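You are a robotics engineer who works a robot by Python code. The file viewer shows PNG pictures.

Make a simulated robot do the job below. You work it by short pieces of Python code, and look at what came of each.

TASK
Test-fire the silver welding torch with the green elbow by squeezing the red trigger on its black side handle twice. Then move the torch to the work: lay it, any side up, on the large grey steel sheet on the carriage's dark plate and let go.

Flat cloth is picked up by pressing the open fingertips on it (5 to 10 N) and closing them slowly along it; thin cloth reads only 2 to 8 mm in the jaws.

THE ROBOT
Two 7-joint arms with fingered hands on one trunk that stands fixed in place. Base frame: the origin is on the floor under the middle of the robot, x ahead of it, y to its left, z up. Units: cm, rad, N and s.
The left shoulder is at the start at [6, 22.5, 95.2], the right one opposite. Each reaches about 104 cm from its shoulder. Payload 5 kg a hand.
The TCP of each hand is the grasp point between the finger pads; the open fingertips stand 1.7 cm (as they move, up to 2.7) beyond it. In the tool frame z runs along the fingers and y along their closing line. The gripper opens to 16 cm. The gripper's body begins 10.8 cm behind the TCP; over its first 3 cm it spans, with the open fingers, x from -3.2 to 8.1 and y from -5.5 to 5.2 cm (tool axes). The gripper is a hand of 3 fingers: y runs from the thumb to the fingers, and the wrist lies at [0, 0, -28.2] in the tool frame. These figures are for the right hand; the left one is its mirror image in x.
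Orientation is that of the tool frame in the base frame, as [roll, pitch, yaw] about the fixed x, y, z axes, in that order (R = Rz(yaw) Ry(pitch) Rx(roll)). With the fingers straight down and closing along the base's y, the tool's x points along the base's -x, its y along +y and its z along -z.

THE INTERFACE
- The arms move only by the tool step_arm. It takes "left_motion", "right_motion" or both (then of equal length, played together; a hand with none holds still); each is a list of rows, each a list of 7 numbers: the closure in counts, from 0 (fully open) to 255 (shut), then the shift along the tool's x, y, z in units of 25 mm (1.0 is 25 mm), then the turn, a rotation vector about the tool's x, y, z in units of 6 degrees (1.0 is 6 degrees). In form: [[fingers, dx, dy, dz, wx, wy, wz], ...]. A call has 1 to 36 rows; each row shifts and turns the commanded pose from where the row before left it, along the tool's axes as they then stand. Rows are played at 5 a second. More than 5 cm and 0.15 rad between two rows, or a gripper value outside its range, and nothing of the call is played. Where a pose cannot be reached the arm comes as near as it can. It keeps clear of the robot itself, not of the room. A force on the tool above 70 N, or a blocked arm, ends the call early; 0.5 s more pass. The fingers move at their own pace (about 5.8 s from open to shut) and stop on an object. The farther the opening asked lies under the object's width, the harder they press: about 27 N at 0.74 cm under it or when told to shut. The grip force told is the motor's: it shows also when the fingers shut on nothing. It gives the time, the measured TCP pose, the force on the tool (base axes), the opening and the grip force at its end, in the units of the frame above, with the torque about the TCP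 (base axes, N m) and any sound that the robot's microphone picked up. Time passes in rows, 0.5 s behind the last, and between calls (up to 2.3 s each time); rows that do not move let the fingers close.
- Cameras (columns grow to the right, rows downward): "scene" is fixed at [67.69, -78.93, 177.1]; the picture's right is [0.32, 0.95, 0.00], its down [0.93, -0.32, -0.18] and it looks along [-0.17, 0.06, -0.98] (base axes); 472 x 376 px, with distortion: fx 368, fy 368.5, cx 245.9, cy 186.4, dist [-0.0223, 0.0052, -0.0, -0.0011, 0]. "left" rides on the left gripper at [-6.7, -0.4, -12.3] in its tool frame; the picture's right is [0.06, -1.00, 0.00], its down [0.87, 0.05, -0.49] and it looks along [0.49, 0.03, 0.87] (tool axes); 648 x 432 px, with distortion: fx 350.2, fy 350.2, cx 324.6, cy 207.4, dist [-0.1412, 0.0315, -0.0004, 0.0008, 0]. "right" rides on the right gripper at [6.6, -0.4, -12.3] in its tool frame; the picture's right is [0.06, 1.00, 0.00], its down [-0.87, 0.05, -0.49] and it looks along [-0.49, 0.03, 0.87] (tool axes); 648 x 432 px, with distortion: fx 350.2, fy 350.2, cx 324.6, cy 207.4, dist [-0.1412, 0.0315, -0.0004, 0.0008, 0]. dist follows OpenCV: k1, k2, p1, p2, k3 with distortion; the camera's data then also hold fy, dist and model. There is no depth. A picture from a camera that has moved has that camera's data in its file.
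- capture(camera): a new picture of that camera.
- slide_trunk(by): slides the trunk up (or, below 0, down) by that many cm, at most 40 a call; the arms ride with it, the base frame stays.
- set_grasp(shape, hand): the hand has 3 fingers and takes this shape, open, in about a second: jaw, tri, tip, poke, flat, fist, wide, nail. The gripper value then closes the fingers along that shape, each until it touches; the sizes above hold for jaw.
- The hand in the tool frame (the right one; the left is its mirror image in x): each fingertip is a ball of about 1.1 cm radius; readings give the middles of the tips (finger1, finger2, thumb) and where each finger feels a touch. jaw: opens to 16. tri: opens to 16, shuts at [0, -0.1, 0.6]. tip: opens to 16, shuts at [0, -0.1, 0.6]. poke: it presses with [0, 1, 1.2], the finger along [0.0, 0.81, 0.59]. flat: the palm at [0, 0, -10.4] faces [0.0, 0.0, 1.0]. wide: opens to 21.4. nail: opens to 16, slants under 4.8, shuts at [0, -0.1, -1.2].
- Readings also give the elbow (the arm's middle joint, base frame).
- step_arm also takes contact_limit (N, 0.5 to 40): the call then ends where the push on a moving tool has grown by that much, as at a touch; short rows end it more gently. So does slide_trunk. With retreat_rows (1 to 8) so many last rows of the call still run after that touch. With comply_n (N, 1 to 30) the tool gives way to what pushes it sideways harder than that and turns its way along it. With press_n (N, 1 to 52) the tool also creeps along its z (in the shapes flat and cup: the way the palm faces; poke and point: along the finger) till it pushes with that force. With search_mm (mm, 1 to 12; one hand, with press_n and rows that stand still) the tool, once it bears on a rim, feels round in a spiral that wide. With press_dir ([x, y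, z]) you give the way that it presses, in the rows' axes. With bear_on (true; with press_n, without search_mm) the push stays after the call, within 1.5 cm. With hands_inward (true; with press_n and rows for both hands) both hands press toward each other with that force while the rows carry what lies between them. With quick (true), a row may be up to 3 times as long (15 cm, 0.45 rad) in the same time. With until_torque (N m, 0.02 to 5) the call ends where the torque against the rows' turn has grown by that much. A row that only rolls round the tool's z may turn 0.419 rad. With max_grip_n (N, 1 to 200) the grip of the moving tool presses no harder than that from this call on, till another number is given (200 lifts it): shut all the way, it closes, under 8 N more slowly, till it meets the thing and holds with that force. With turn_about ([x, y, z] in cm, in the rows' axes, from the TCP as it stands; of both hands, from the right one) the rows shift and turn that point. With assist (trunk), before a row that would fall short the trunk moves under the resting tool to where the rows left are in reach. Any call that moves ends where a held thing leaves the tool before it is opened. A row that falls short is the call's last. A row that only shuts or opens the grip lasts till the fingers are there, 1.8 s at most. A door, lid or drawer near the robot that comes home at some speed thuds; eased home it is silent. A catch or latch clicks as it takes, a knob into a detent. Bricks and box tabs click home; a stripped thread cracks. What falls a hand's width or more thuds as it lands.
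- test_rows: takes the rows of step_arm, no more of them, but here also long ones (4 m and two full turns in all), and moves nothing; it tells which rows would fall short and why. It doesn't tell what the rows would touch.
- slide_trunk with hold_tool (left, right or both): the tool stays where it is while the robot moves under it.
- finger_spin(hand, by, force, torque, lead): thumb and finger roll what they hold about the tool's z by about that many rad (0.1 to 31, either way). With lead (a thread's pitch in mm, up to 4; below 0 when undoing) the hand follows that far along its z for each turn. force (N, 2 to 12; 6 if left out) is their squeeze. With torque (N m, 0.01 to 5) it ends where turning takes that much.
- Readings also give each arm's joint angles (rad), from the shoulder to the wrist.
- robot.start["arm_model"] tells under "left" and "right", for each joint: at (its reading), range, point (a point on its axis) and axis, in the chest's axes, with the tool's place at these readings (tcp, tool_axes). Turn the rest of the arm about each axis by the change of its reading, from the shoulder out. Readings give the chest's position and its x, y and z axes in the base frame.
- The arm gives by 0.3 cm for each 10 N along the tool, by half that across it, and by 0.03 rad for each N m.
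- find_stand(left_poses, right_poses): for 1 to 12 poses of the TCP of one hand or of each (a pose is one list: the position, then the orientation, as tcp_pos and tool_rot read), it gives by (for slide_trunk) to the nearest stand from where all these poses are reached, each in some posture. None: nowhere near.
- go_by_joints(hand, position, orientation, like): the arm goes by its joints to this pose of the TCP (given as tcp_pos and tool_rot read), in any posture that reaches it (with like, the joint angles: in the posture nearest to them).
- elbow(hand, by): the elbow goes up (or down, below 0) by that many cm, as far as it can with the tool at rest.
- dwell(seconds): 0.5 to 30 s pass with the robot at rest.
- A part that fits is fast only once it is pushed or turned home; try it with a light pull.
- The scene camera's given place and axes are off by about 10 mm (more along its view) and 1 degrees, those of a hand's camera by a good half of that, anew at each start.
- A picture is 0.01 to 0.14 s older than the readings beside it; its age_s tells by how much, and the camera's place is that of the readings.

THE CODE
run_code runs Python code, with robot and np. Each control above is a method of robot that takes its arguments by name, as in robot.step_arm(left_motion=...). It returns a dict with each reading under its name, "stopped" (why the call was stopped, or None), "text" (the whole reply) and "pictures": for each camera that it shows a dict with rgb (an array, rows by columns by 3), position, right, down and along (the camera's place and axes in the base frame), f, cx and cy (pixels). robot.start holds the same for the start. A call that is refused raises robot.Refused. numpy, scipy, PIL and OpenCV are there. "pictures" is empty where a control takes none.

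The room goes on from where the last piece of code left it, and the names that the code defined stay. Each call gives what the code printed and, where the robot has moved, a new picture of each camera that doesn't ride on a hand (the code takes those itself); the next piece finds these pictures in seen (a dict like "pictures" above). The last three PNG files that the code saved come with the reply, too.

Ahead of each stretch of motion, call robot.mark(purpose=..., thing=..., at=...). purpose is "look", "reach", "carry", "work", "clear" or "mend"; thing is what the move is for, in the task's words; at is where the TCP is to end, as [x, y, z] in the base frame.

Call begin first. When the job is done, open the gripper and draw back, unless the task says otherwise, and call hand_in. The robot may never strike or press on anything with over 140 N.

Request:
begin()

```text
The code runs in /workdir/runs/start0.
t: 0.0
left_tcp_pos: [60.48, -10.1, 91.8]
left_tool_rot: [-3.141, 0.002, -3.141]
left_force: [-0.2, 0.1, 0.6]
left_moment: [0.03, 0.03, -0.01]
left_finger_gap: 15.98
left_grasp_force: 0.1
left_shape: jaw
left_fingertips: [[-1.47, 9.03, 0.6], [1.5, 9.06, 0.59], [0.01, -9.17, 0.47]]
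left_joint angles: [-0.784, 0.892, -0.323, 1.114, -0.529, 1.613, 1.658]
left_elbow: [30.65, 8.57, 124.13]
right_tcp_pos: [42.26, -45.69, 86.43]
right_tool_rot: [-3.141, 0.002, 3.141]
right_force: [-0.2, 0.8, -0.1]
right_moment: [-0.05, 0.0, 0.05]
right_finger_gap: 15.99
right_grasp_force: 0.1
right_shape: jaw
right_fingertips: [[1.53, 9.06, 0.66], [-1.5, 9.03, 0.65], [-0.01, -9.15, 0.54]]
right_joint angles: [0.258, 0.068, -0.145, 2.007, -0.688, 1.126, -2.073]
right_elbow: [12.46, -38.06, 131.85]
trunk travel left (down, up): [-34.0, 25.0]
chest position: [-0.03, -0.06, 95.37]
chest axes: [[1.0, 0.0004, -0.0001], [-0.0004, 1.0, 0.0001], [0.0001, -0.0001, 1.0]]
at 0 s; pictures: scene
```

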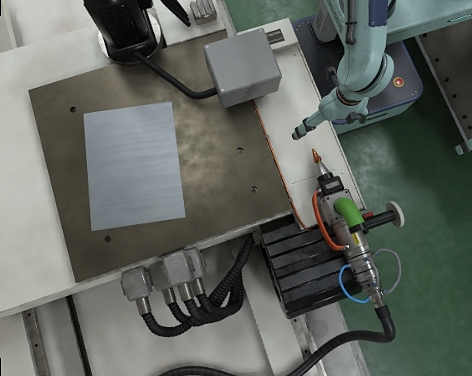

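```python
from PIL import Image
import json
print({k:(v if k not in('pictures','text') else '...') for k,v in robot.start.items()})
def save(p,name,s=1,crop=None):
    im=Image.fromarray(p['rgb'])
    if crop: im=im.crop(crop)
    im=im.resize((int(im.width*s),int(im.height*s)),Image.LANCZOS); im.save(name)
S0=robot.start['pictures']['scene']
save(S0,'s0.png',3)
r=robot.capture(camera='left');L0=r['pictures']['left'];save(L0,'l0.png',2)
r=robot.capture(camera='right');R0=r['pictures']['right'];save(R0,'r0.png',2)
for p in (S0,L0,R0): print({k:v for k,v in p.items() if k!='rgb'})
```

```text
{'stopped': None, 'text': '...', 't': 0.0, 'left_tcp_pos': [60.48, -10.1, 91.8], 'left_tool_rot': [-3.141, 0.002, -3.141], 'left_force': [-0.2, 0.1, 0.6], 'left_moment': [0.03, 0.03, -0.01], 'left_finger_gap': 15.98, 'left_grasp_force': 0.1, 'left_shape': 'jaw', 'left_fingertips': [[-1.47, 9.03, 0.6], [1.5, 9.06, 0.59], [0.01, -9.17, 0.47]], 'left_joint angles': [-0.784, 0.892, -0.323, 1.114, -0.529, 1.613, 1.658], 'left_elbow': [30.65, 8.57, 124.13], 'right_tcp_pos': [42.26, -45.69, 86.43], 'right_tool_rot': [-3.141, 0.002, 3.141], 'right_force': [-0.2, 0.8, -0.1], 'right_moment': [-0.05, 0.0, 0.05], 'right_finger_gap': 15.99, 'right_grasp_force': 0.1, 'right_shape': 'jaw', 'right_fingertips': [[1.53, 9.06, 0.66], [-1.5, 9.03, 0.65], [-0.01, -9.15, 0.54]], 'right_joint angles': [0.258, 0.068, -0.145, 2.007, -0.688, 1.126, -2.073], 'right_elbow': [12.46, -38.06, 131.85], 'trunk travel left (down, up)': [-34.0, 25.0], 'chest position': [-0.03, -0.06, 95.37], 'chest axes': [[1.0, 0.0004, -0.0001], [-0.0004, 1.0, 0.0001], [0.0001, -0.0001, 1.0]], 'pictures': '...', 'arm_model': {'left': {'at': [-0.784, 0.89186, -0.32358, 1.11422, -0.52796, 1.61251, 1.65806], 'range': [[-2.25147, 2.25147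], [-1.46608, 2.05949], [-2.56563, 2.56563], [0.03491, 2.56563], [-2.86234, 2.86234], [-2.86234, 2.86234], [-3.00197, 3.00197]], 'point': [[5.99, 16.64, -16.04], [5.99, 22.5, 0.01], [12.63, 18.87, 9.39], [30.64, 8.72, 28.84], [40.76, 2.48, 30.16], [60.53, -10.12, 24.9], [60.53, -10.12, 17.9]], 'axis': [[-0.0001, 0.343, 0.9393], [0.7062, 0.6651, -0.2428], [-0.551, 0.3008, -0.7784], [0.5282, 0.8479, -0.0462], [-0.8228, 0.5245, 0.2187], [0.075, 0.8628, 0.5], [-0.0001, 0.0002, 1.0]], 'slides': [False, False, False, False, False, False, False], 'tcp': [60.53, -10.12, -3.27], 'tool_axes': [[-1.0, -0.0004, -0.0001], [-0.0004, 1.0, -0.0002], [0.0001, -0.0002, -1.0]]}, 'right': {'at': [0.25779, 0.06737, -0.14416, 2.00783, -0.68783, 1.12574, -2.0738], 'range': [[-2.25147, 2.25147], [-1.46608, 2.05949], [-2.56563, 2.56563], [0.03491, 2.56563], [-2.86234, 2.86234], [-2.86234, 2.86234], [-3.00197, 3.00197]], 'point': [[5.99, -16.61, -16.03], [5.99, -22.47, 0.01], [6.78, -26.78, 11.24], [12.18, -38.19, 36.66], [23.01, -41.83, 33.15], [42.34, -45.69, 19.4], [42.34, -45.68, 12.4]], 'axis': [[0.0001, 0.3428, -0.9394], [0.255, 0.9084, 0.3315], [0.065, -0.3581, 0.9314], [0.391, 0.8679, 0.3064], [0.8043, -0.1604, -0.5721], [0.4179, 0.7589, -0.4994], [0.0011, 0.0004, -1.0]], 'slides': [False, False, False, False, False, False, False], 'tcp': [42.37, -45.68, -8.77], 'tool_axes': [[-1.0, -0.0001, -0.0011], [-0.0001, 1.0, 0.0004], [0.0011, 0.0004, -1.0]]}}}
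{'position': array([ 67.69, -78.93, 177.1 ]), 'right': array([0.3225, 0.9466, 0.    ]), 'down': array([ 0.9312, -0.3172, -0.1795]), 'along': array([-0.1699,  0.0579, -0.9838]), 'f': 368.0, 'cx': 245.9, 'cy': 186.4, 'fy': 368.5, 'dist': array([-0.0223,  0.0052, -0.    , -0.0011,  0.    ]), 'model': 'radial', 'age_s': 0.106}
{'position': array([ 67.26, -10.37, 104.26]), 'right': array([-0.0615, -0.9981, -0.0017]), 'down': array([-0.8687,  0.0527,  0.4924]), 'along': array([-0.4914,  0.0318, -0.8704]), 'f': 350.2, 'cx': 324.6, 'cy': 207.4, 'fy': 350.2, 'dist': array([-0.1412,  0.0315, -0.0004,  0.0008,  0.    ]), 'model': 'radial', 'age_s': 0.051}
{'position': array([ 35.84, -46.11,  98.63]), 'right': array([-0.0642,  0.9979,  0.0012]), 'down': array([0.8682, 0.0553, 0.493 ]), 'along': array([ 0.4919,  0.0327, -0.87  ]), 'f': 350.2, 'cx': 324.6, 'cy': 207.4, 'fy': 350.2, 'dist': array([-0.1412,  0.0315, -0.0004,  0.0008,  0.    ]), 'model': 'radial', 'age_s': 0.026}
at 0 s; pictures: s0.png, l0.png, r0.png
```

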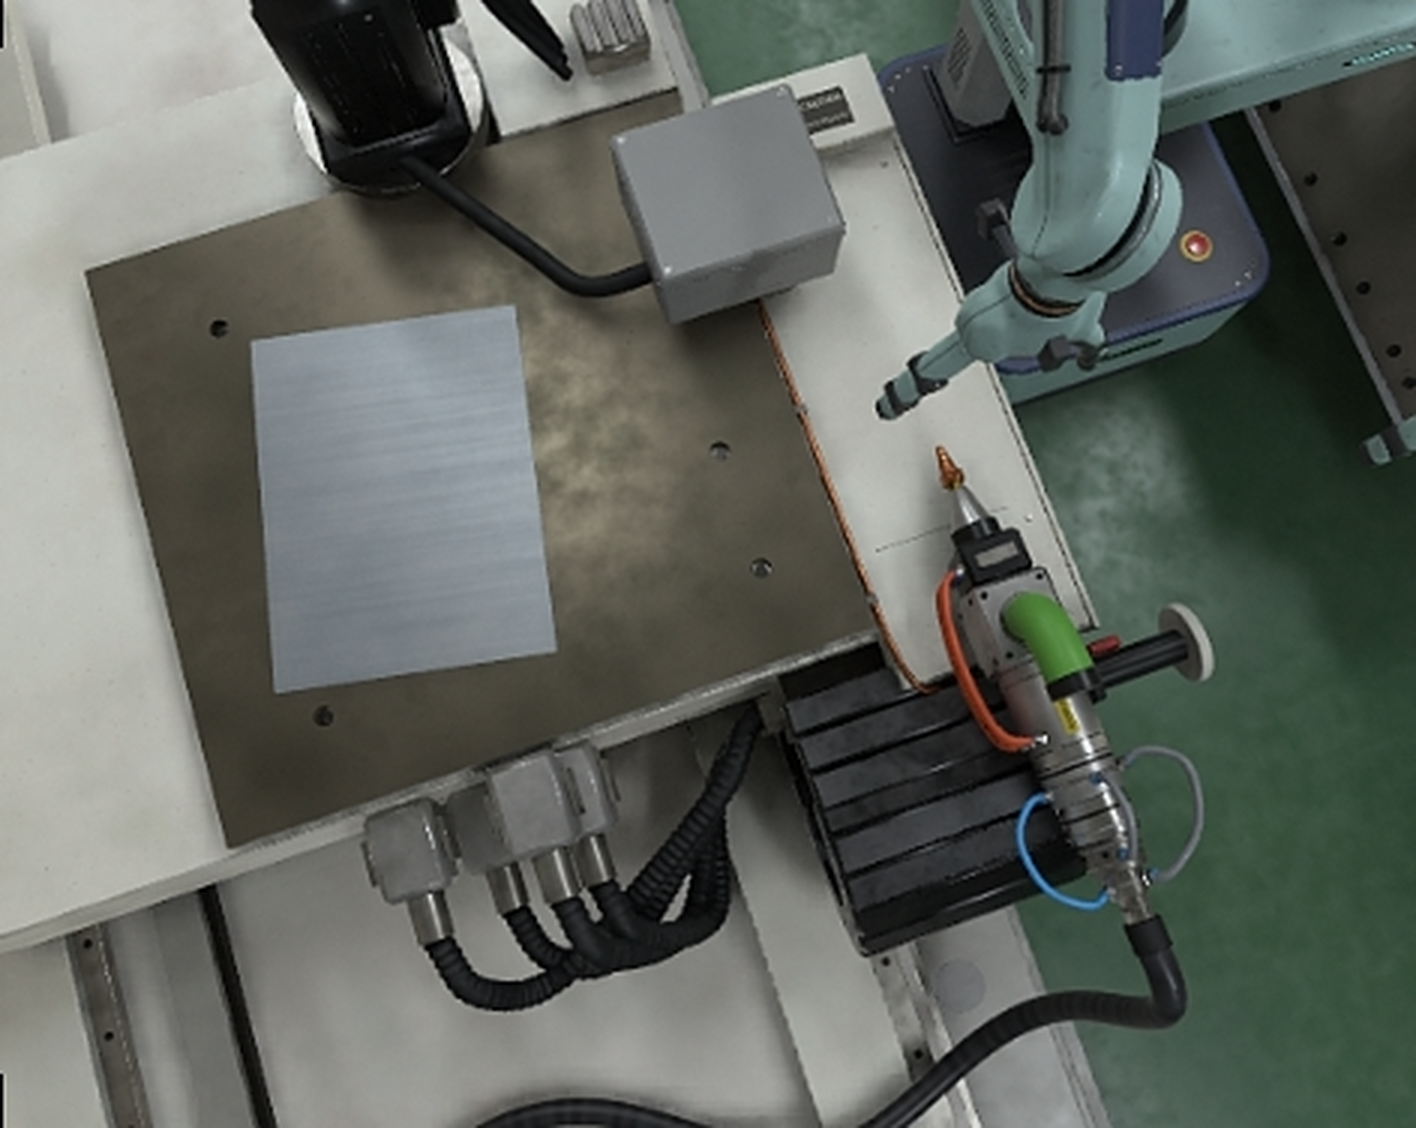

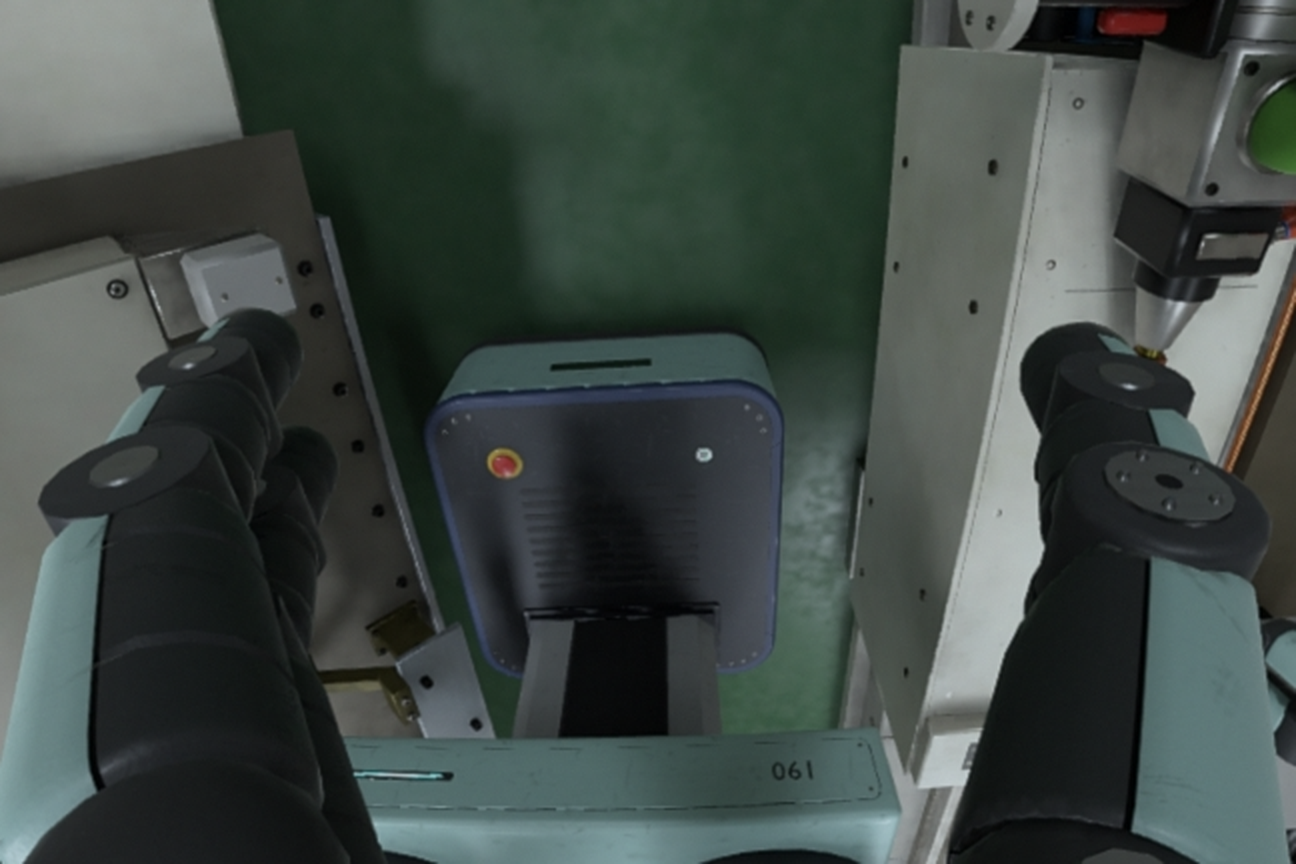

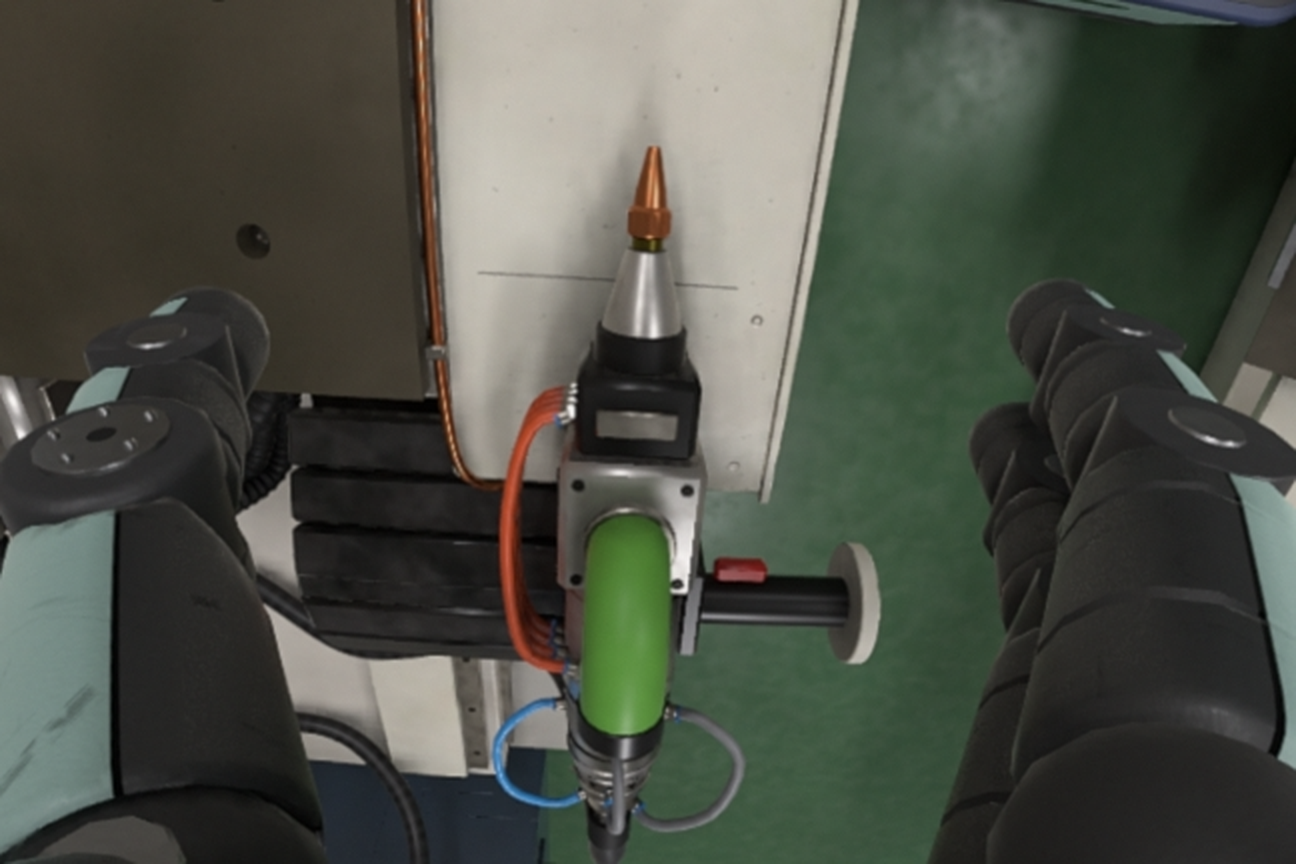

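```python
import cv2
from PIL import ImageDraw
from scipy.spatial.transform import Rotation as Rot
def K(p): return np.array([[p['f'],0,p['cx']],[0,p.get('fy',p['f']),p['cy']],[0,0,1]])
def ray(p,uv):
    n=cv2.undistortPoints(np.array([[uv]],float),K(p),np.array(p['dist'],float))[0,0]
    d=n[0]*np.array(p['right'])+n[1]*np.array(p['down'])+np.array(p['along'])
    return np.array(p['position'],float),d/np.linalg.norm(d)
def proj(p,X):
    X=np.atleast_2d(np.array(X,float))-p['position']
    C=np.stack([X@p['right'],X@p['down'],X@p['along']],1)
    return cv2.projectPoints(C,np.zeros(3),np.zeros(3),K(p),np.array(p['dist'],float))[0][:,0]
def tri(*obs):
    A=np.zeros((3,3));b=np.zeros(3);rs=[]
    for p,uv in obs:
        o,d=ray(p,uv);M=np.eye(3)-np.outer(d,d);A+=M;b+=M@o;rs.append((o,M))
    X=np.linalg.solve(A,b)
    return X.round(2),[round(float(np.linalg.norm(M@(X-o))),2) for o,M in rs]
def onz(p,uv,z):
    o,d=ray(p,uv);return (o+d*(z-o[2])/d[2]).round(2)
def grid(p,name,crop,s,step=10,gamma=1.0):
    a=p['rgb'].astype(float)/255
    a=(a**gamma*255).astype(np.uint8)
    im=Image.fromarray(a).crop(crop)
    im=im.resize((im.width*s,im.height*s),Image.BICUBIC);d=ImageDraw.Draw(im)
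    for x in range((crop[0]//step+1)*step,crop[2],step):
        X=(x-crop[0]+.5)*s;d.line([(X,0),(X,8)],fill='yellow');d.text((X+2,8),str(x),fill='yellow')
        for y in range((crop[1]//step+1)*step,crop[3],step):
            Y=(y-crop[1]+.5)*s;d.ellipse([X-1,Y-1,X+1,Y+1],fill='cyan')
    for y in range((crop[1]//step+1)*step,crop[3],step):
        Y=(y-crop[1]+.5)*s;d.line([(0,Y),(8,Y)],fill='yellow');d.text((10,Y-5),str(y),fill='yellow')
    im.save(name)
grid(S0,'a.png',(290,135,420,325),7,gamma=.7)
grid(R0,'b.png',(230,170,460,432),5,gamma=.7)
grid(L0,'c.png',(450,0,648,190),6,gamma=.7)
```

```text
at 0 s; pictures: a.png, b.png, c.png
```

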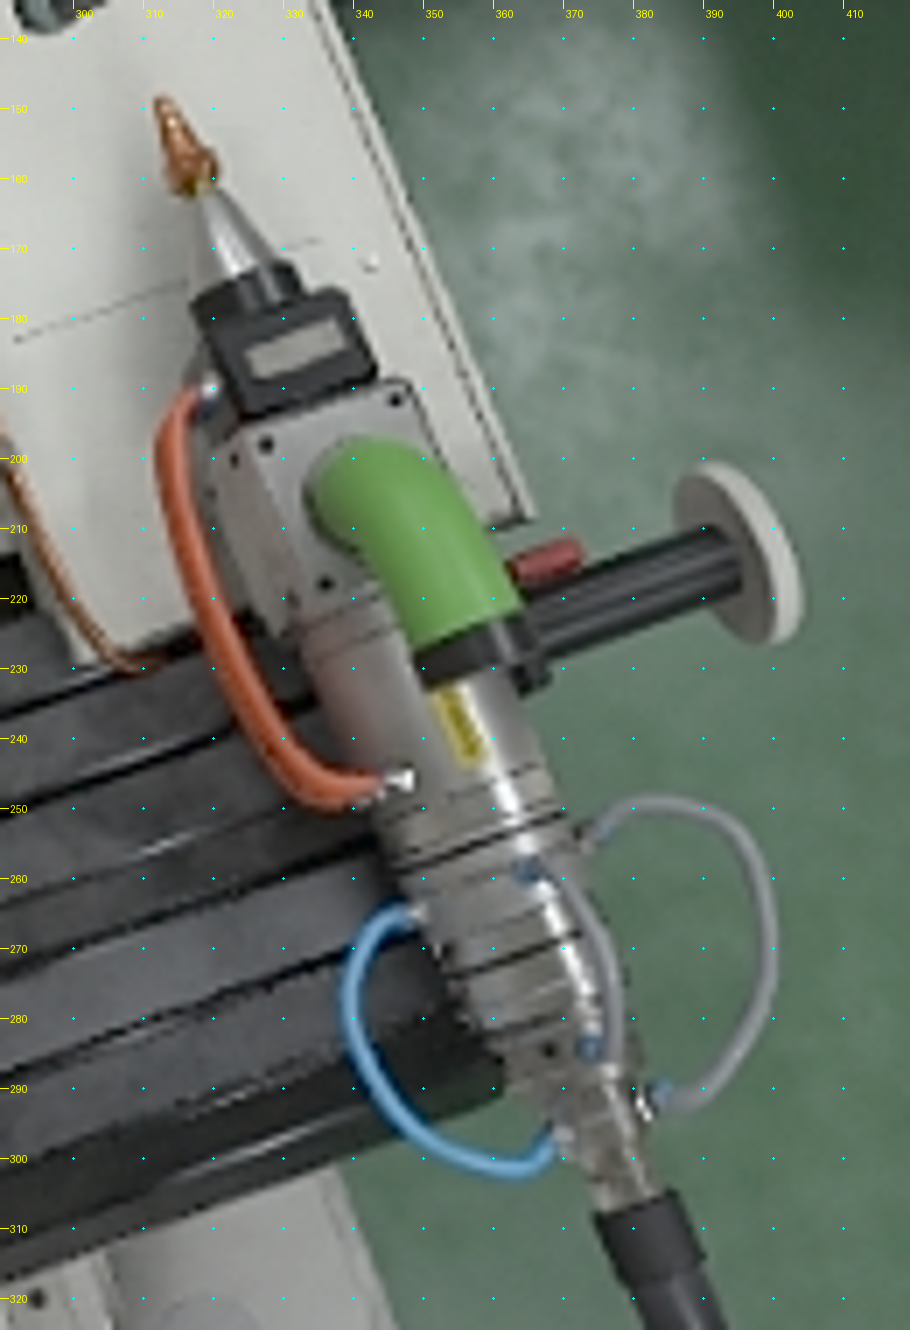

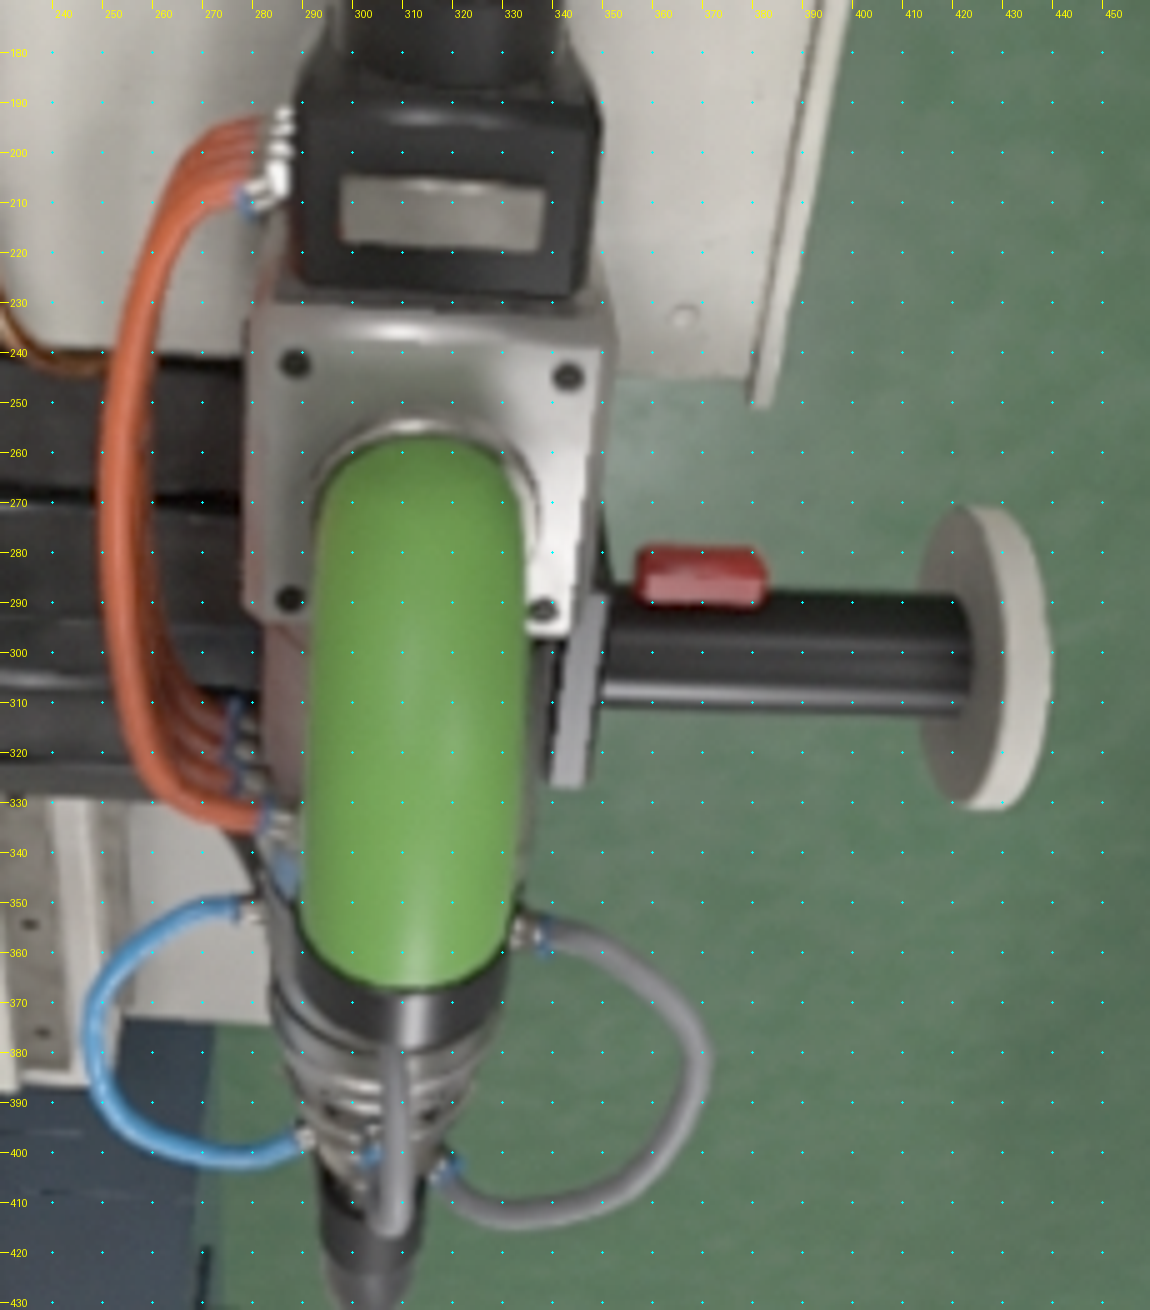

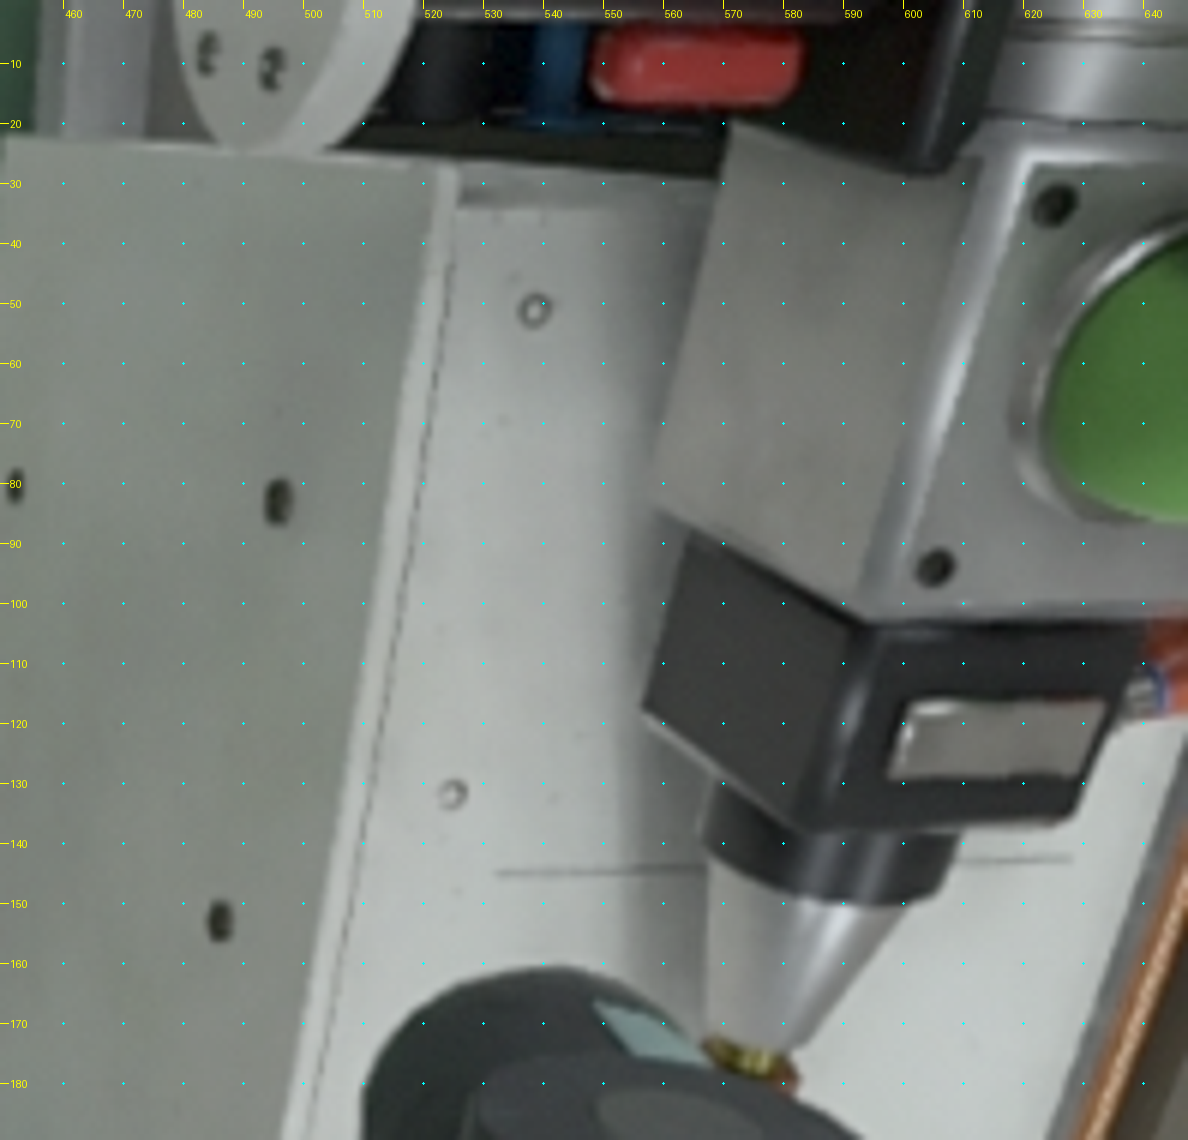

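```python
pts={
'screw_near_left':[(S0,(346,191.6)),(R0,(343.2,245)),(L0,(605.3,94))],
'screw_near_right':[(S0,(327.5,198)),(R0,(288.6,242.3))],
'screw_far_right':[(S0,(336.2,217.8)),(R0,(287.7,289.3))],
'screw_far_left':[(R0,(338,291.6)),(L0,(625.2,33.6))],
'label':[(S0,(331.5,184.3)),(R0,(318,212.5)),(L0,(615.5,122.7))],
'tip':[(S0,(312.6,148.6)),(R0,(327,73))],
'trigger':[(S0,(367.3,215)),(R0,(369.8,284.5)),(L0,(565.5,10.7))],
'disc':[(S0,(395.2,213.5)),(R0,(426.3,301))],
'rivet1':[(S0,(342.6,172.2)),(R0,(378,160)),(L0,(525,131.8))],
'rivet2':[(R0,(366.3,233)),(L0,(538.5,51.3))],
'corner':[(S0,(365,208.5)),(R0,(381.5,251)),(L0,(524,27))],
'lineL':[(S0,(335.5,169)),(R0,(368.5,144)),(L0,(532,145))],
'lineR':[(S0,(291.5,183.2)),(R0,(239,136)),(L0,(628,142.7))],
'hole':[(S0,(253.3,189)),(R0,(126.5,120.3))],
'bluefit1':[(S0,(347,265)),(R0,(277,351.5))],
'greyfit1':[(S0,(375,253)),(R0,(338,356.5))],
'greyfit2':[(S0,(384,291)),(R0,(320,403))],
'bluefit2':[(S0,(368,297.5)),(R0,(288,398))],
'orange1':[(S0,(317.5,191.5)),(R0,(279,209.5))],
'orange2':[(S0,(344,247)),(R0,(282,333.5))],
}
for k,v in pts.items(): print(k,*tri(*v))
grid(S0,'a.png',(0,40,300,300),4,20,gamma=.8)
grid(S0,'b.png',(130,200,430,376),4,20,gamma=.6)
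grid(R0,'c.png',(90,150,330,432),4,20,gamma=.5)
```

```text
screw_near_left [ 59.32 -42.93  65.34] [0.87, 0.58, 0.71]
screw_near_right [ 60.   -49.16  64.45] [0.4, 0.4]
screw_far_right [ 66.58 -49.11  65.49] [0.38, 0.38]
screw_far_left [ 65.45 -42.43  66.72] [0.15, 0.15]
label [ 55.61 -46.1   64.55] [0.92, 0.59, 0.76]
tip [ 41.79 -45.63  55.52] [0.31, 0.31]
trigger [ 68.24 -38.19  61.76] [0.83, 0.6, 0.72]
disc [ 71.18 -29.61  61.83] [0.66, 0.66]
rivet1 [ 52.04 -38.69  56.53] [1.03, 0.58, 0.81]
rivet2 [ 62.7  -38.25  57.41] [0.25, 0.25]
corner [ 66.15 -36.17  56.52] [0.85, 0.66, 0.67]
lineL [ 50.06 -40.31  56.34] [1.27, 0.74, 0.96]
lineR [ 49.99 -56.48  56.53] [0.95, 0.56, 0.89]
hole [ 48.46 -69.95  57.3 ] [0.19, 0.19]
bluefit1 [ 80.89 -50.81  64.12] [0.38, 0.38]
greyfit1 [ 80.2  -41.63  65.03] [0.46, 0.46]
greyfit2 [ 91.08 -43.71  66.35] [0.45, 0.45]
bluefit2 [ 91.37 -48.86  65.6 ] [0.24, 0.24]
orange1 [ 56.93 -50.67  61.96] [0.52, 0.52]
orange2 [ 75.54 -49.93  65.05] [0.4, 0.4]
at 0 s; pictures: a.png, b.png, c.png
```

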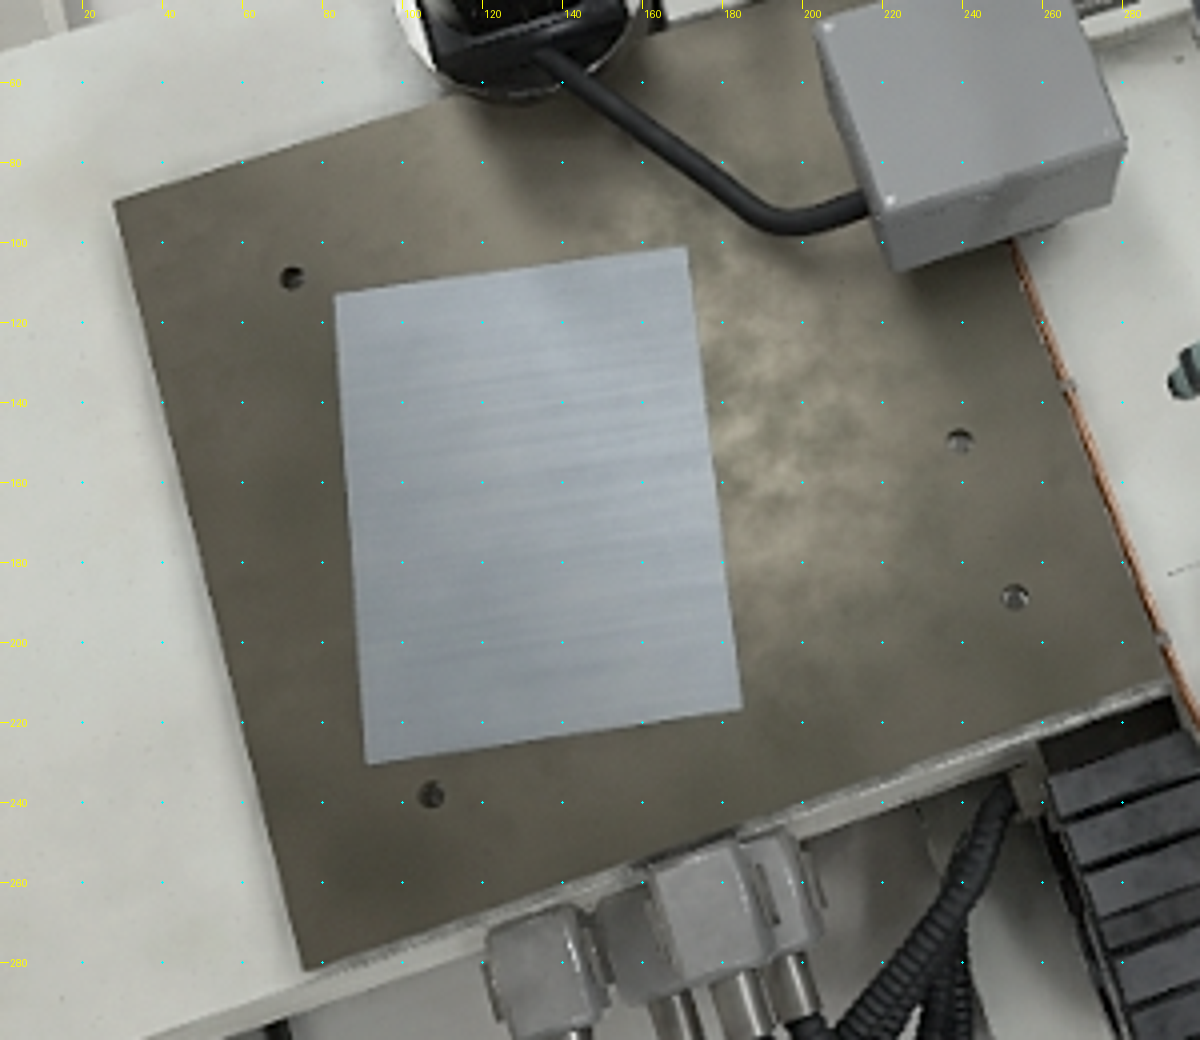

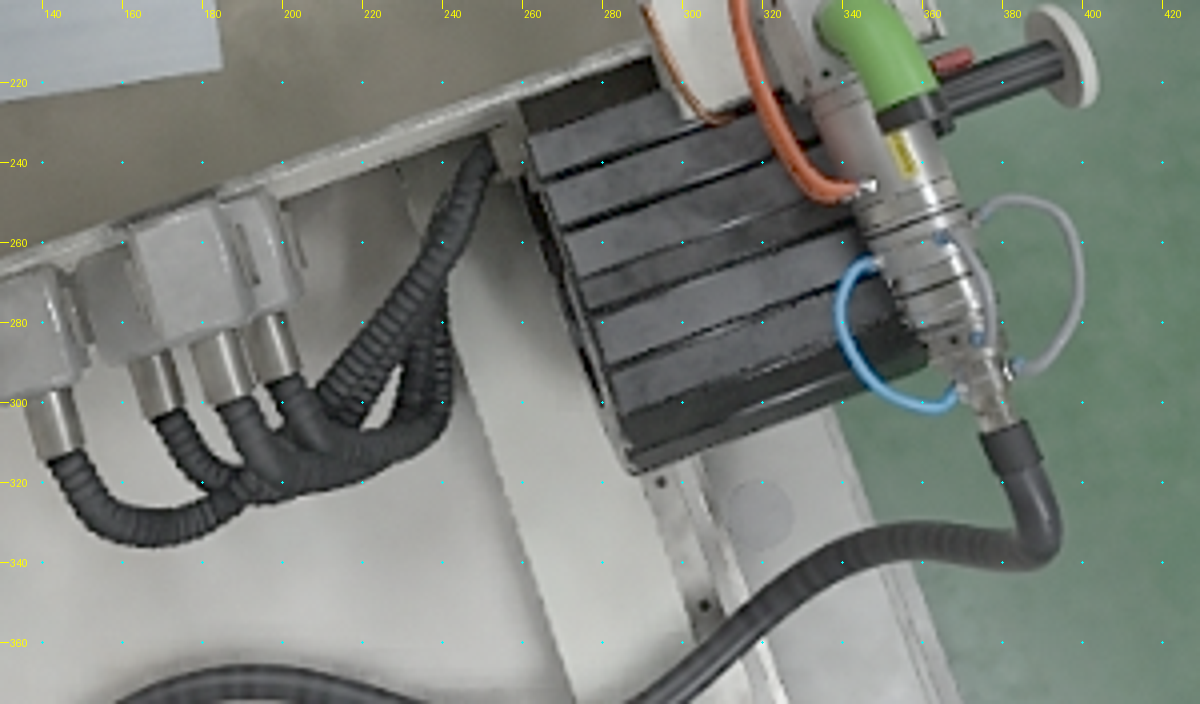

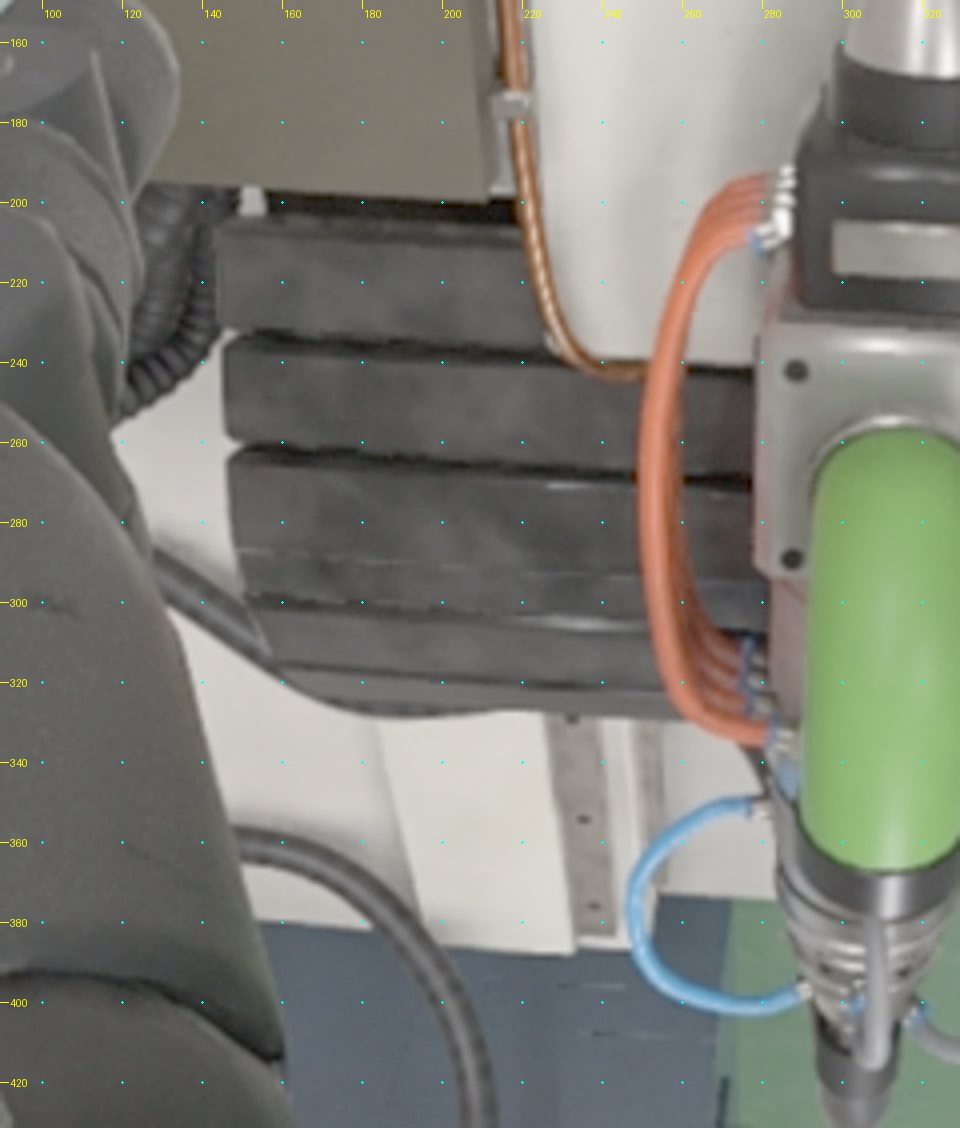

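```python
from scipy.optimize import least_squares
def adj(p,e):
    # e: position offset (camera axes, cm), rotation vector (camera axes)
    C=np.stack([p['right'],p['down'],p['along']],1)
    C2=C@Rot.from_rotvec(e[3:]).as_matrix()
    q=dict(p);q['position']=np.array(p['position'])+C@e[:3];q['right'],q['down'],q['along']=C2.T
    return q
S0['cam']=0;R0['cam']=1;L0['cam']=2
def toolR(rot): return Rot.from_euler('xyz',rot).as_matrix()
st=robot.start
thumb=np.array(st['right_tcp_pos'])+toolR(st['right_tool_rot'])@np.array(st['right_fingertips'][2])
print(thumb,proj(S0,thumb))
for h,P in(('right',R0),('left',L0)):
    T=np.array(st[h+'_tcp_pos'])+np.array(st[h+'_fingertips'])@toolR(st[h+'_tool_rot']).T
    print(h,proj(P,T))
pts['chain1']=[(S0,(261.3,233.5)),(R0,(144,207))]
pts['chain2']=[(S0,(265.8,245)),(R0,(146,234))]
pts['chain3']=[(S0,(270.3,257)),(R0,(148,262))]
pts['platecorner']=[(S0,(290.5,209.5)),(R0,(211.5,200))]
pts['clip']=[(S0,(290,199.5)),(R0,(217.5,175.7))]
known=[(S0,(296,136.3),thumb)]
def ba(pts,known=(),sig=0.6):
    names=list(pts);X0=np.array([tri(*pts[n])[0] for n in names])
    pri=np.array([[.7,.7,1.2,.012,.012,.012],[.4,.4,.6,.007,.007,.007],[.4,.4,.6,.007,.007,.007]])
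    def f(v):
        E=v[:18].reshape(3,6);X=v[18:].reshape(-1,3);r=[(E/pri).ravel()];c={}
        def g(p):
            if id(p) not in c:c[id(p)]=adj(p,E[p['cam']])
            return c[id(p)]
        for n,x in zip(names,X):
            for p,uv in pts[n]: r.append((proj(g(p),x)[0]-uv)/sig)
        for p,uv,x in known: r.append((proj(g(p),x)[0]-uv)/1.0)
        return np.concatenate(r)
    s=least_squares(f,np.r_[np.zeros(18),X0.ravel()],loss='soft_l1',f_scale=2)
    return s.x[:18].reshape(3,6),dict(zip(names,s.x[18:].reshape(-1,3))),s
E,X,s=ba(pts,known)
print(E.round(3),np.sqrt(np.mean(s.fun**2)))
for k,v in X.items():print(k,v.round(2))
Sa=adj(S0,E[0])
for z in(57,58.5):
    C=np.array([onz(Sa,uv,z) for uv in[(83,113.3),(171,101.3),(185,216.4),(91,230.4)]]);print(C,C.mean(0),np.linalg.norm(C-np.roll(C,1,0),axis=1))
grid(S0,'a.png',(280,100,350,160),14,5)
grid(R0,'b.png',(470,120,600,280),6,10,gamma=.6)
grid(R0,'c.png',(20,120,150,280),6,10,gamma=.6)
```

```text
[ 42.26564616 -54.84032338  85.89544394] [[302.11150039 128.77695474]]
right [[541.8314348  170.04185173]
 [518.51955542 230.60445868]
 [108.32570248 179.3493354 ]]
left [[117.05038624 176.53580333]
 [137.6092423  234.16542922]
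 [540.76012296 185.55252473]]
[[ 0.514 -0.468 -0.208  0.014  0.008  0.007]
 [ 0.292  0.029 -0.226  0.001  0.006 -0.004]
 [ 0.028  0.031  0.024  0.002 -0.003  0.004]] 0.346941582520602
screw_near_left [ 58.73 -41.93  66.46]
screw_near_right [ 58.66 -48.09  66.62]
screw_far_right [ 65.18 -48.04  67.24]
screw_far_left [ 65.26 -41.95  67.09]
label [ 55.07 -45.02  65.73]
tip [ 41.12 -45.01  60.58]
trigger [ 67.45 -37.24  63.04]
disc [ 70.04 -28.77  63.17]
rivet1 [ 51.56 -37.77  57.84]
rivet2 [ 62.53 -37.81  57.81]
corner [ 65.46 -35.24  57.94]
lineL [ 49.55 -39.27  57.82]
lineR [ 49.48 -55.1   58.1 ]
hole [ 47.47 -67.98  60.18]
bluefit1 [ 79.38 -49.63  65.49]
greyfit1 [ 78.83 -40.65  66.29]
greyfit2 [ 89.65 -42.63  67.39]
bluefit2 [ 89.88 -47.78  66.65]
orange1 [ 55.67 -49.45  64.53]
orange2 [ 74.09 -48.79  66.51]
chain1 [ 61.58 -70.13  56.07]
chain2 [ 65.58 -70.1   57.16]
chain3 [ 69.71 -70.01  58.57]
platecorner [ 57.74 -58.72  59.59]
clip [ 54.48 -57.79  59.13]
[[   2.28 -114.61   57.  ]
 [   8.11  -84.44   57.  ]
 [  48.17  -91.9    57.  ]
 [  42.47 -122.2    57.  ]] [  25.2575 -103.2875   57.    ] [40.90041809 30.72812718 40.74868341 30.83147742]
[[   3.09 -114.16   58.5 ]
 [   8.85  -84.37   58.5 ]
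 [  48.41  -91.73   58.5 ]
 [  42.78 -121.65   58.5 ]] [  25.7825 -102.9775   58.5   ] [40.39054592 30.34174847 40.23882702 30.44508663]
at 0 s; pictures: a.png, b.png, c.png
```

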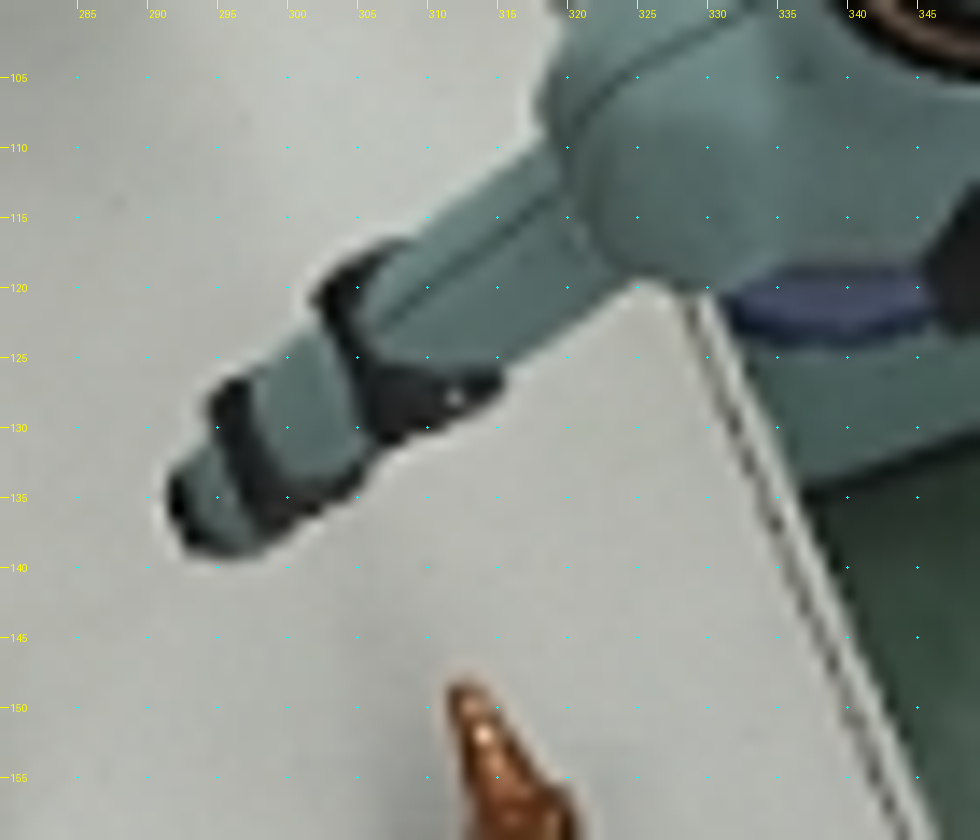

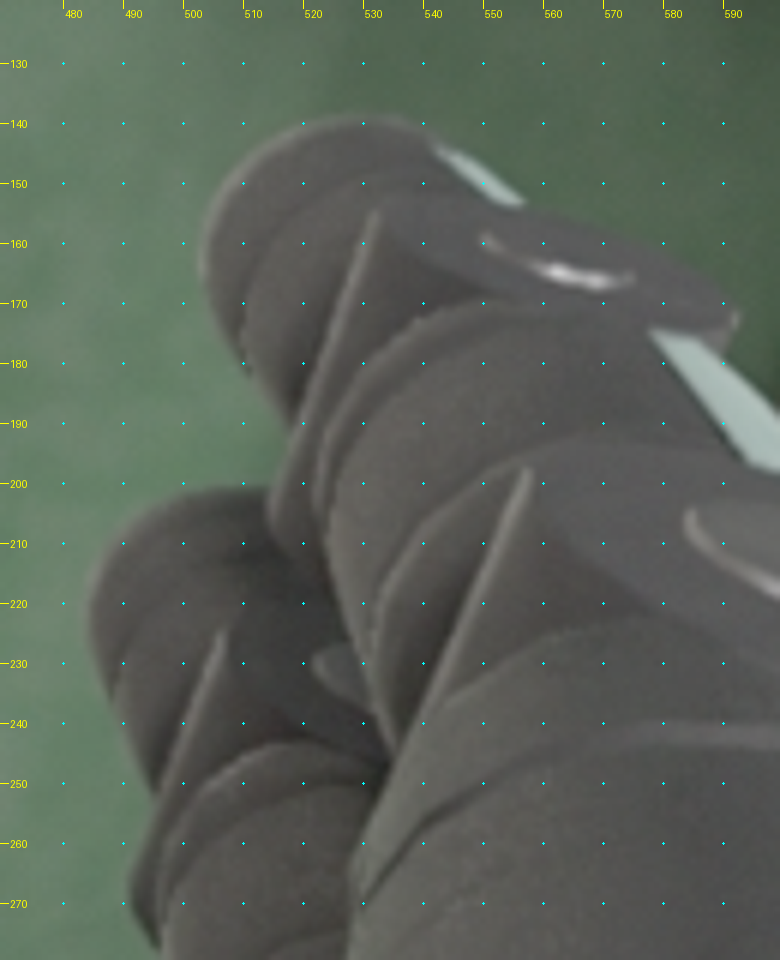

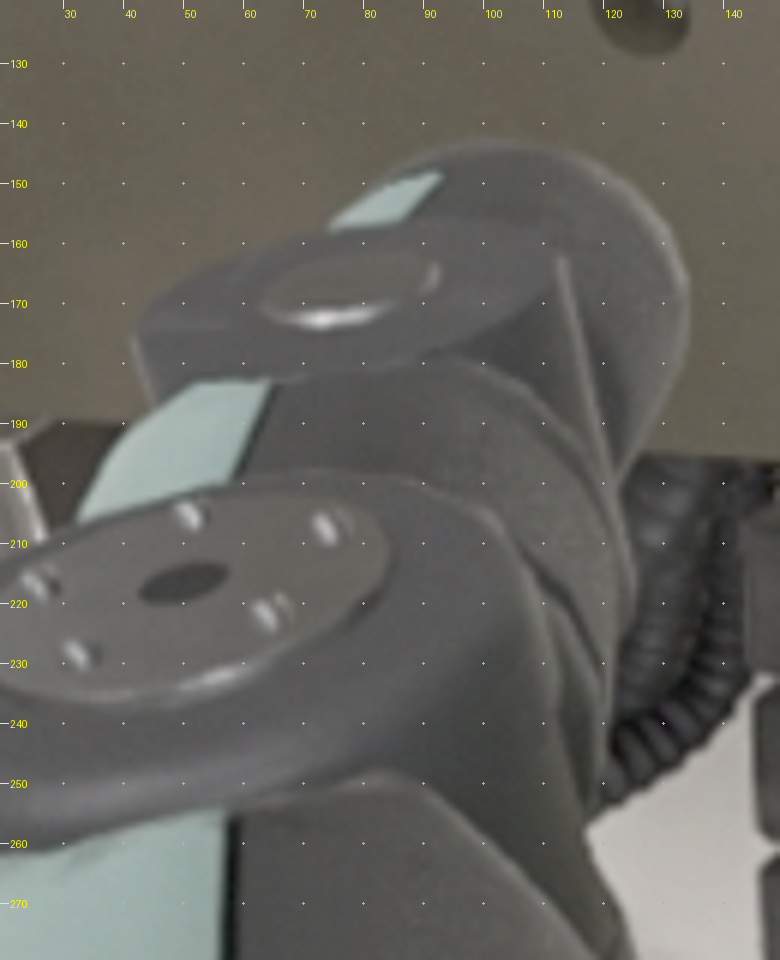

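```python
def sil(p,h,st):
    return np.array(st[h+'_tcp_pos'])+np.array(st[h+'_fingertips'])@toolR(st[h+'_tool_rot']).T
TR=sil(R0,'right',st)
tang=[(R0,uv,TR[0],1.1) for uv in[(502.7,163),(508,149),(518,141.5),(531,138.8)]]+[(R0,uv,TR[1],1.1) for uv in[(483.7,222),(488,210),(497,203),(507,200.8)]]+[(R0,uv,TR[2],1.2) for uv in[(134.5,169),(130,156),(119,147),(103,142.7)]]
def ba(pts,known=(),tang=(),sig=0.6):
    names=list(pts);X0=np.array([tri(*pts[n])[0] for n in names])
    pri=np.array([[.7,.7,1.2,.012,.012,.012],[.4,.4,.6,.007,.007,.007],[.4,.4,.6,.007,.007,.007]])
    def f(v):
        E=v[:18].reshape(3,6);X=v[18:].reshape(-1,3);r=[(E/pri).ravel()];c={}
        def g(p):
            if id(p) not in c:c[id(p)]=adj(p,E[p['cam']])
            return c[id(p)]
        for n,x in zip(names,X):
            for p,uv in pts[n]: r.append((proj(g(p),x)[0]-uv)/sig)
        for p,uv,x in known: r.append((proj(g(p),x)[0]-uv)/1.0)
        for p,uv,x,rad in tang:
            o,d=ray(g(p),uv); r.append([(np.linalg.norm(np.cross(x-o,d))-rad)/0.1])
        return np.concatenate(r)
    s=least_squares(f,np.r_[np.zeros(18),X0.ravel()],loss='soft_l1',f_scale=2)
    return s.x[:18].reshape(3,6),dict(zip(names,s.x[18:].reshape(-1,3))),s
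known=[(S0,(296,134.7),thumb)]
E,X,s=ba(pts,known,tang)
print(E.round(3),np.sqrt(np.mean(s.fun**2)),s.fun[-14:].round(1))
for k,v in X.items():print(k,v.round(2))
def frame(x,z):
    z=np.array(z,float);z/=np.linalg.norm(z);x=np.array(x,float);x=x-z*(x@z);x/=np.linalg.norm(x)
    return np.stack([x,np.cross(z,x),z],1)
def eul(R): return [float(a) for a in Rot.from_matrix(R).as_euler('xyz')]
Rtrig=frame([0,1,0],[0,0,-1])
print(robot.find_stand(right_poses=[[69.3,-36.8,63.6]+eul(Rtrig)])['text'])
Rz=lambda a:Rot.from_euler('z',a,degrees=True).as_matrix()
for sx in(-1,1):
  for t in(0,15,25,35,45):
    Rg=frame([sx,0,0],[0,-np.sin(np.radians(t)),-np.cos(np.radians(t))])
    r=robot.find_stand(right_poses=[[68,-45,72]+eul(Rg),[26,-104,73]+eul(Rz(-10.6)@Rg),[26,-104,82]+eul(Rz(-10.6)@Rg)])
    print(sx,t,r['text'])
```

```text
[[ 0.478 -0.24  -0.402  0.014  0.009  0.005]
 [ 0.251  0.33  -0.317 -0.     0.006 -0.006]
 [ 0.051 -0.033 -0.239  0.003 -0.002  0.003]] 0.3363173915183839 [ 0.5  0.2  0.2  0.3  0.  -0.2 -0.2  0.   0.  -0.1  0.1  0.2 -0.1  0.1]
screw_near_left [ 59.   -41.96  66.7 ]
screw_near_right [ 58.95 -48.13  66.86]
screw_far_right [ 65.46 -48.07  67.49]
screw_far_left [ 65.53 -41.98  67.35]
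label [ 55.34 -45.06  65.97]
tip [ 41.41 -45.07  60.75]
trigger [ 67.71 -37.27  63.3 ]
disc [ 70.29 -28.81  63.44]
rivet1 [ 51.84 -37.83  58.08]
rivet2 [ 62.8  -37.85  58.07]
corner [ 65.73 -35.28  58.21]
lineL [ 49.83 -39.33  58.05]
lineR [ 49.78 -55.16  58.33]
hole [ 47.78 -68.05  60.42]
bluefit1 [ 79.65 -49.65  65.78]
greyfit1 [ 79.09 -40.67  66.58]
greyfit2 [ 89.9  -42.64  67.7 ]
bluefit2 [ 90.13 -47.79  66.96]
orange1 [ 55.96 -49.49  64.76]
orange2 [ 74.36 -48.81  66.79]
chain1 [ 61.89 -70.18  56.36]
chain2 [ 65.89 -70.14  57.45]
chain3 [ 70.01 -70.05  58.87]
platecorner [ 58.04 -58.77  59.84]
clip [ 54.78 -57.84  59.37]
by: 0.0
-1 0 by: None
-1 15 by: None
-1 25 by: None
-1 35 by: 0.0
-1 45 by: 0.0
1 0 by: None
1 15 by: None
1 25 by: None
1 35 by: 0.0
1 45 by: 0.0
at 0 s; pictures: scene
```

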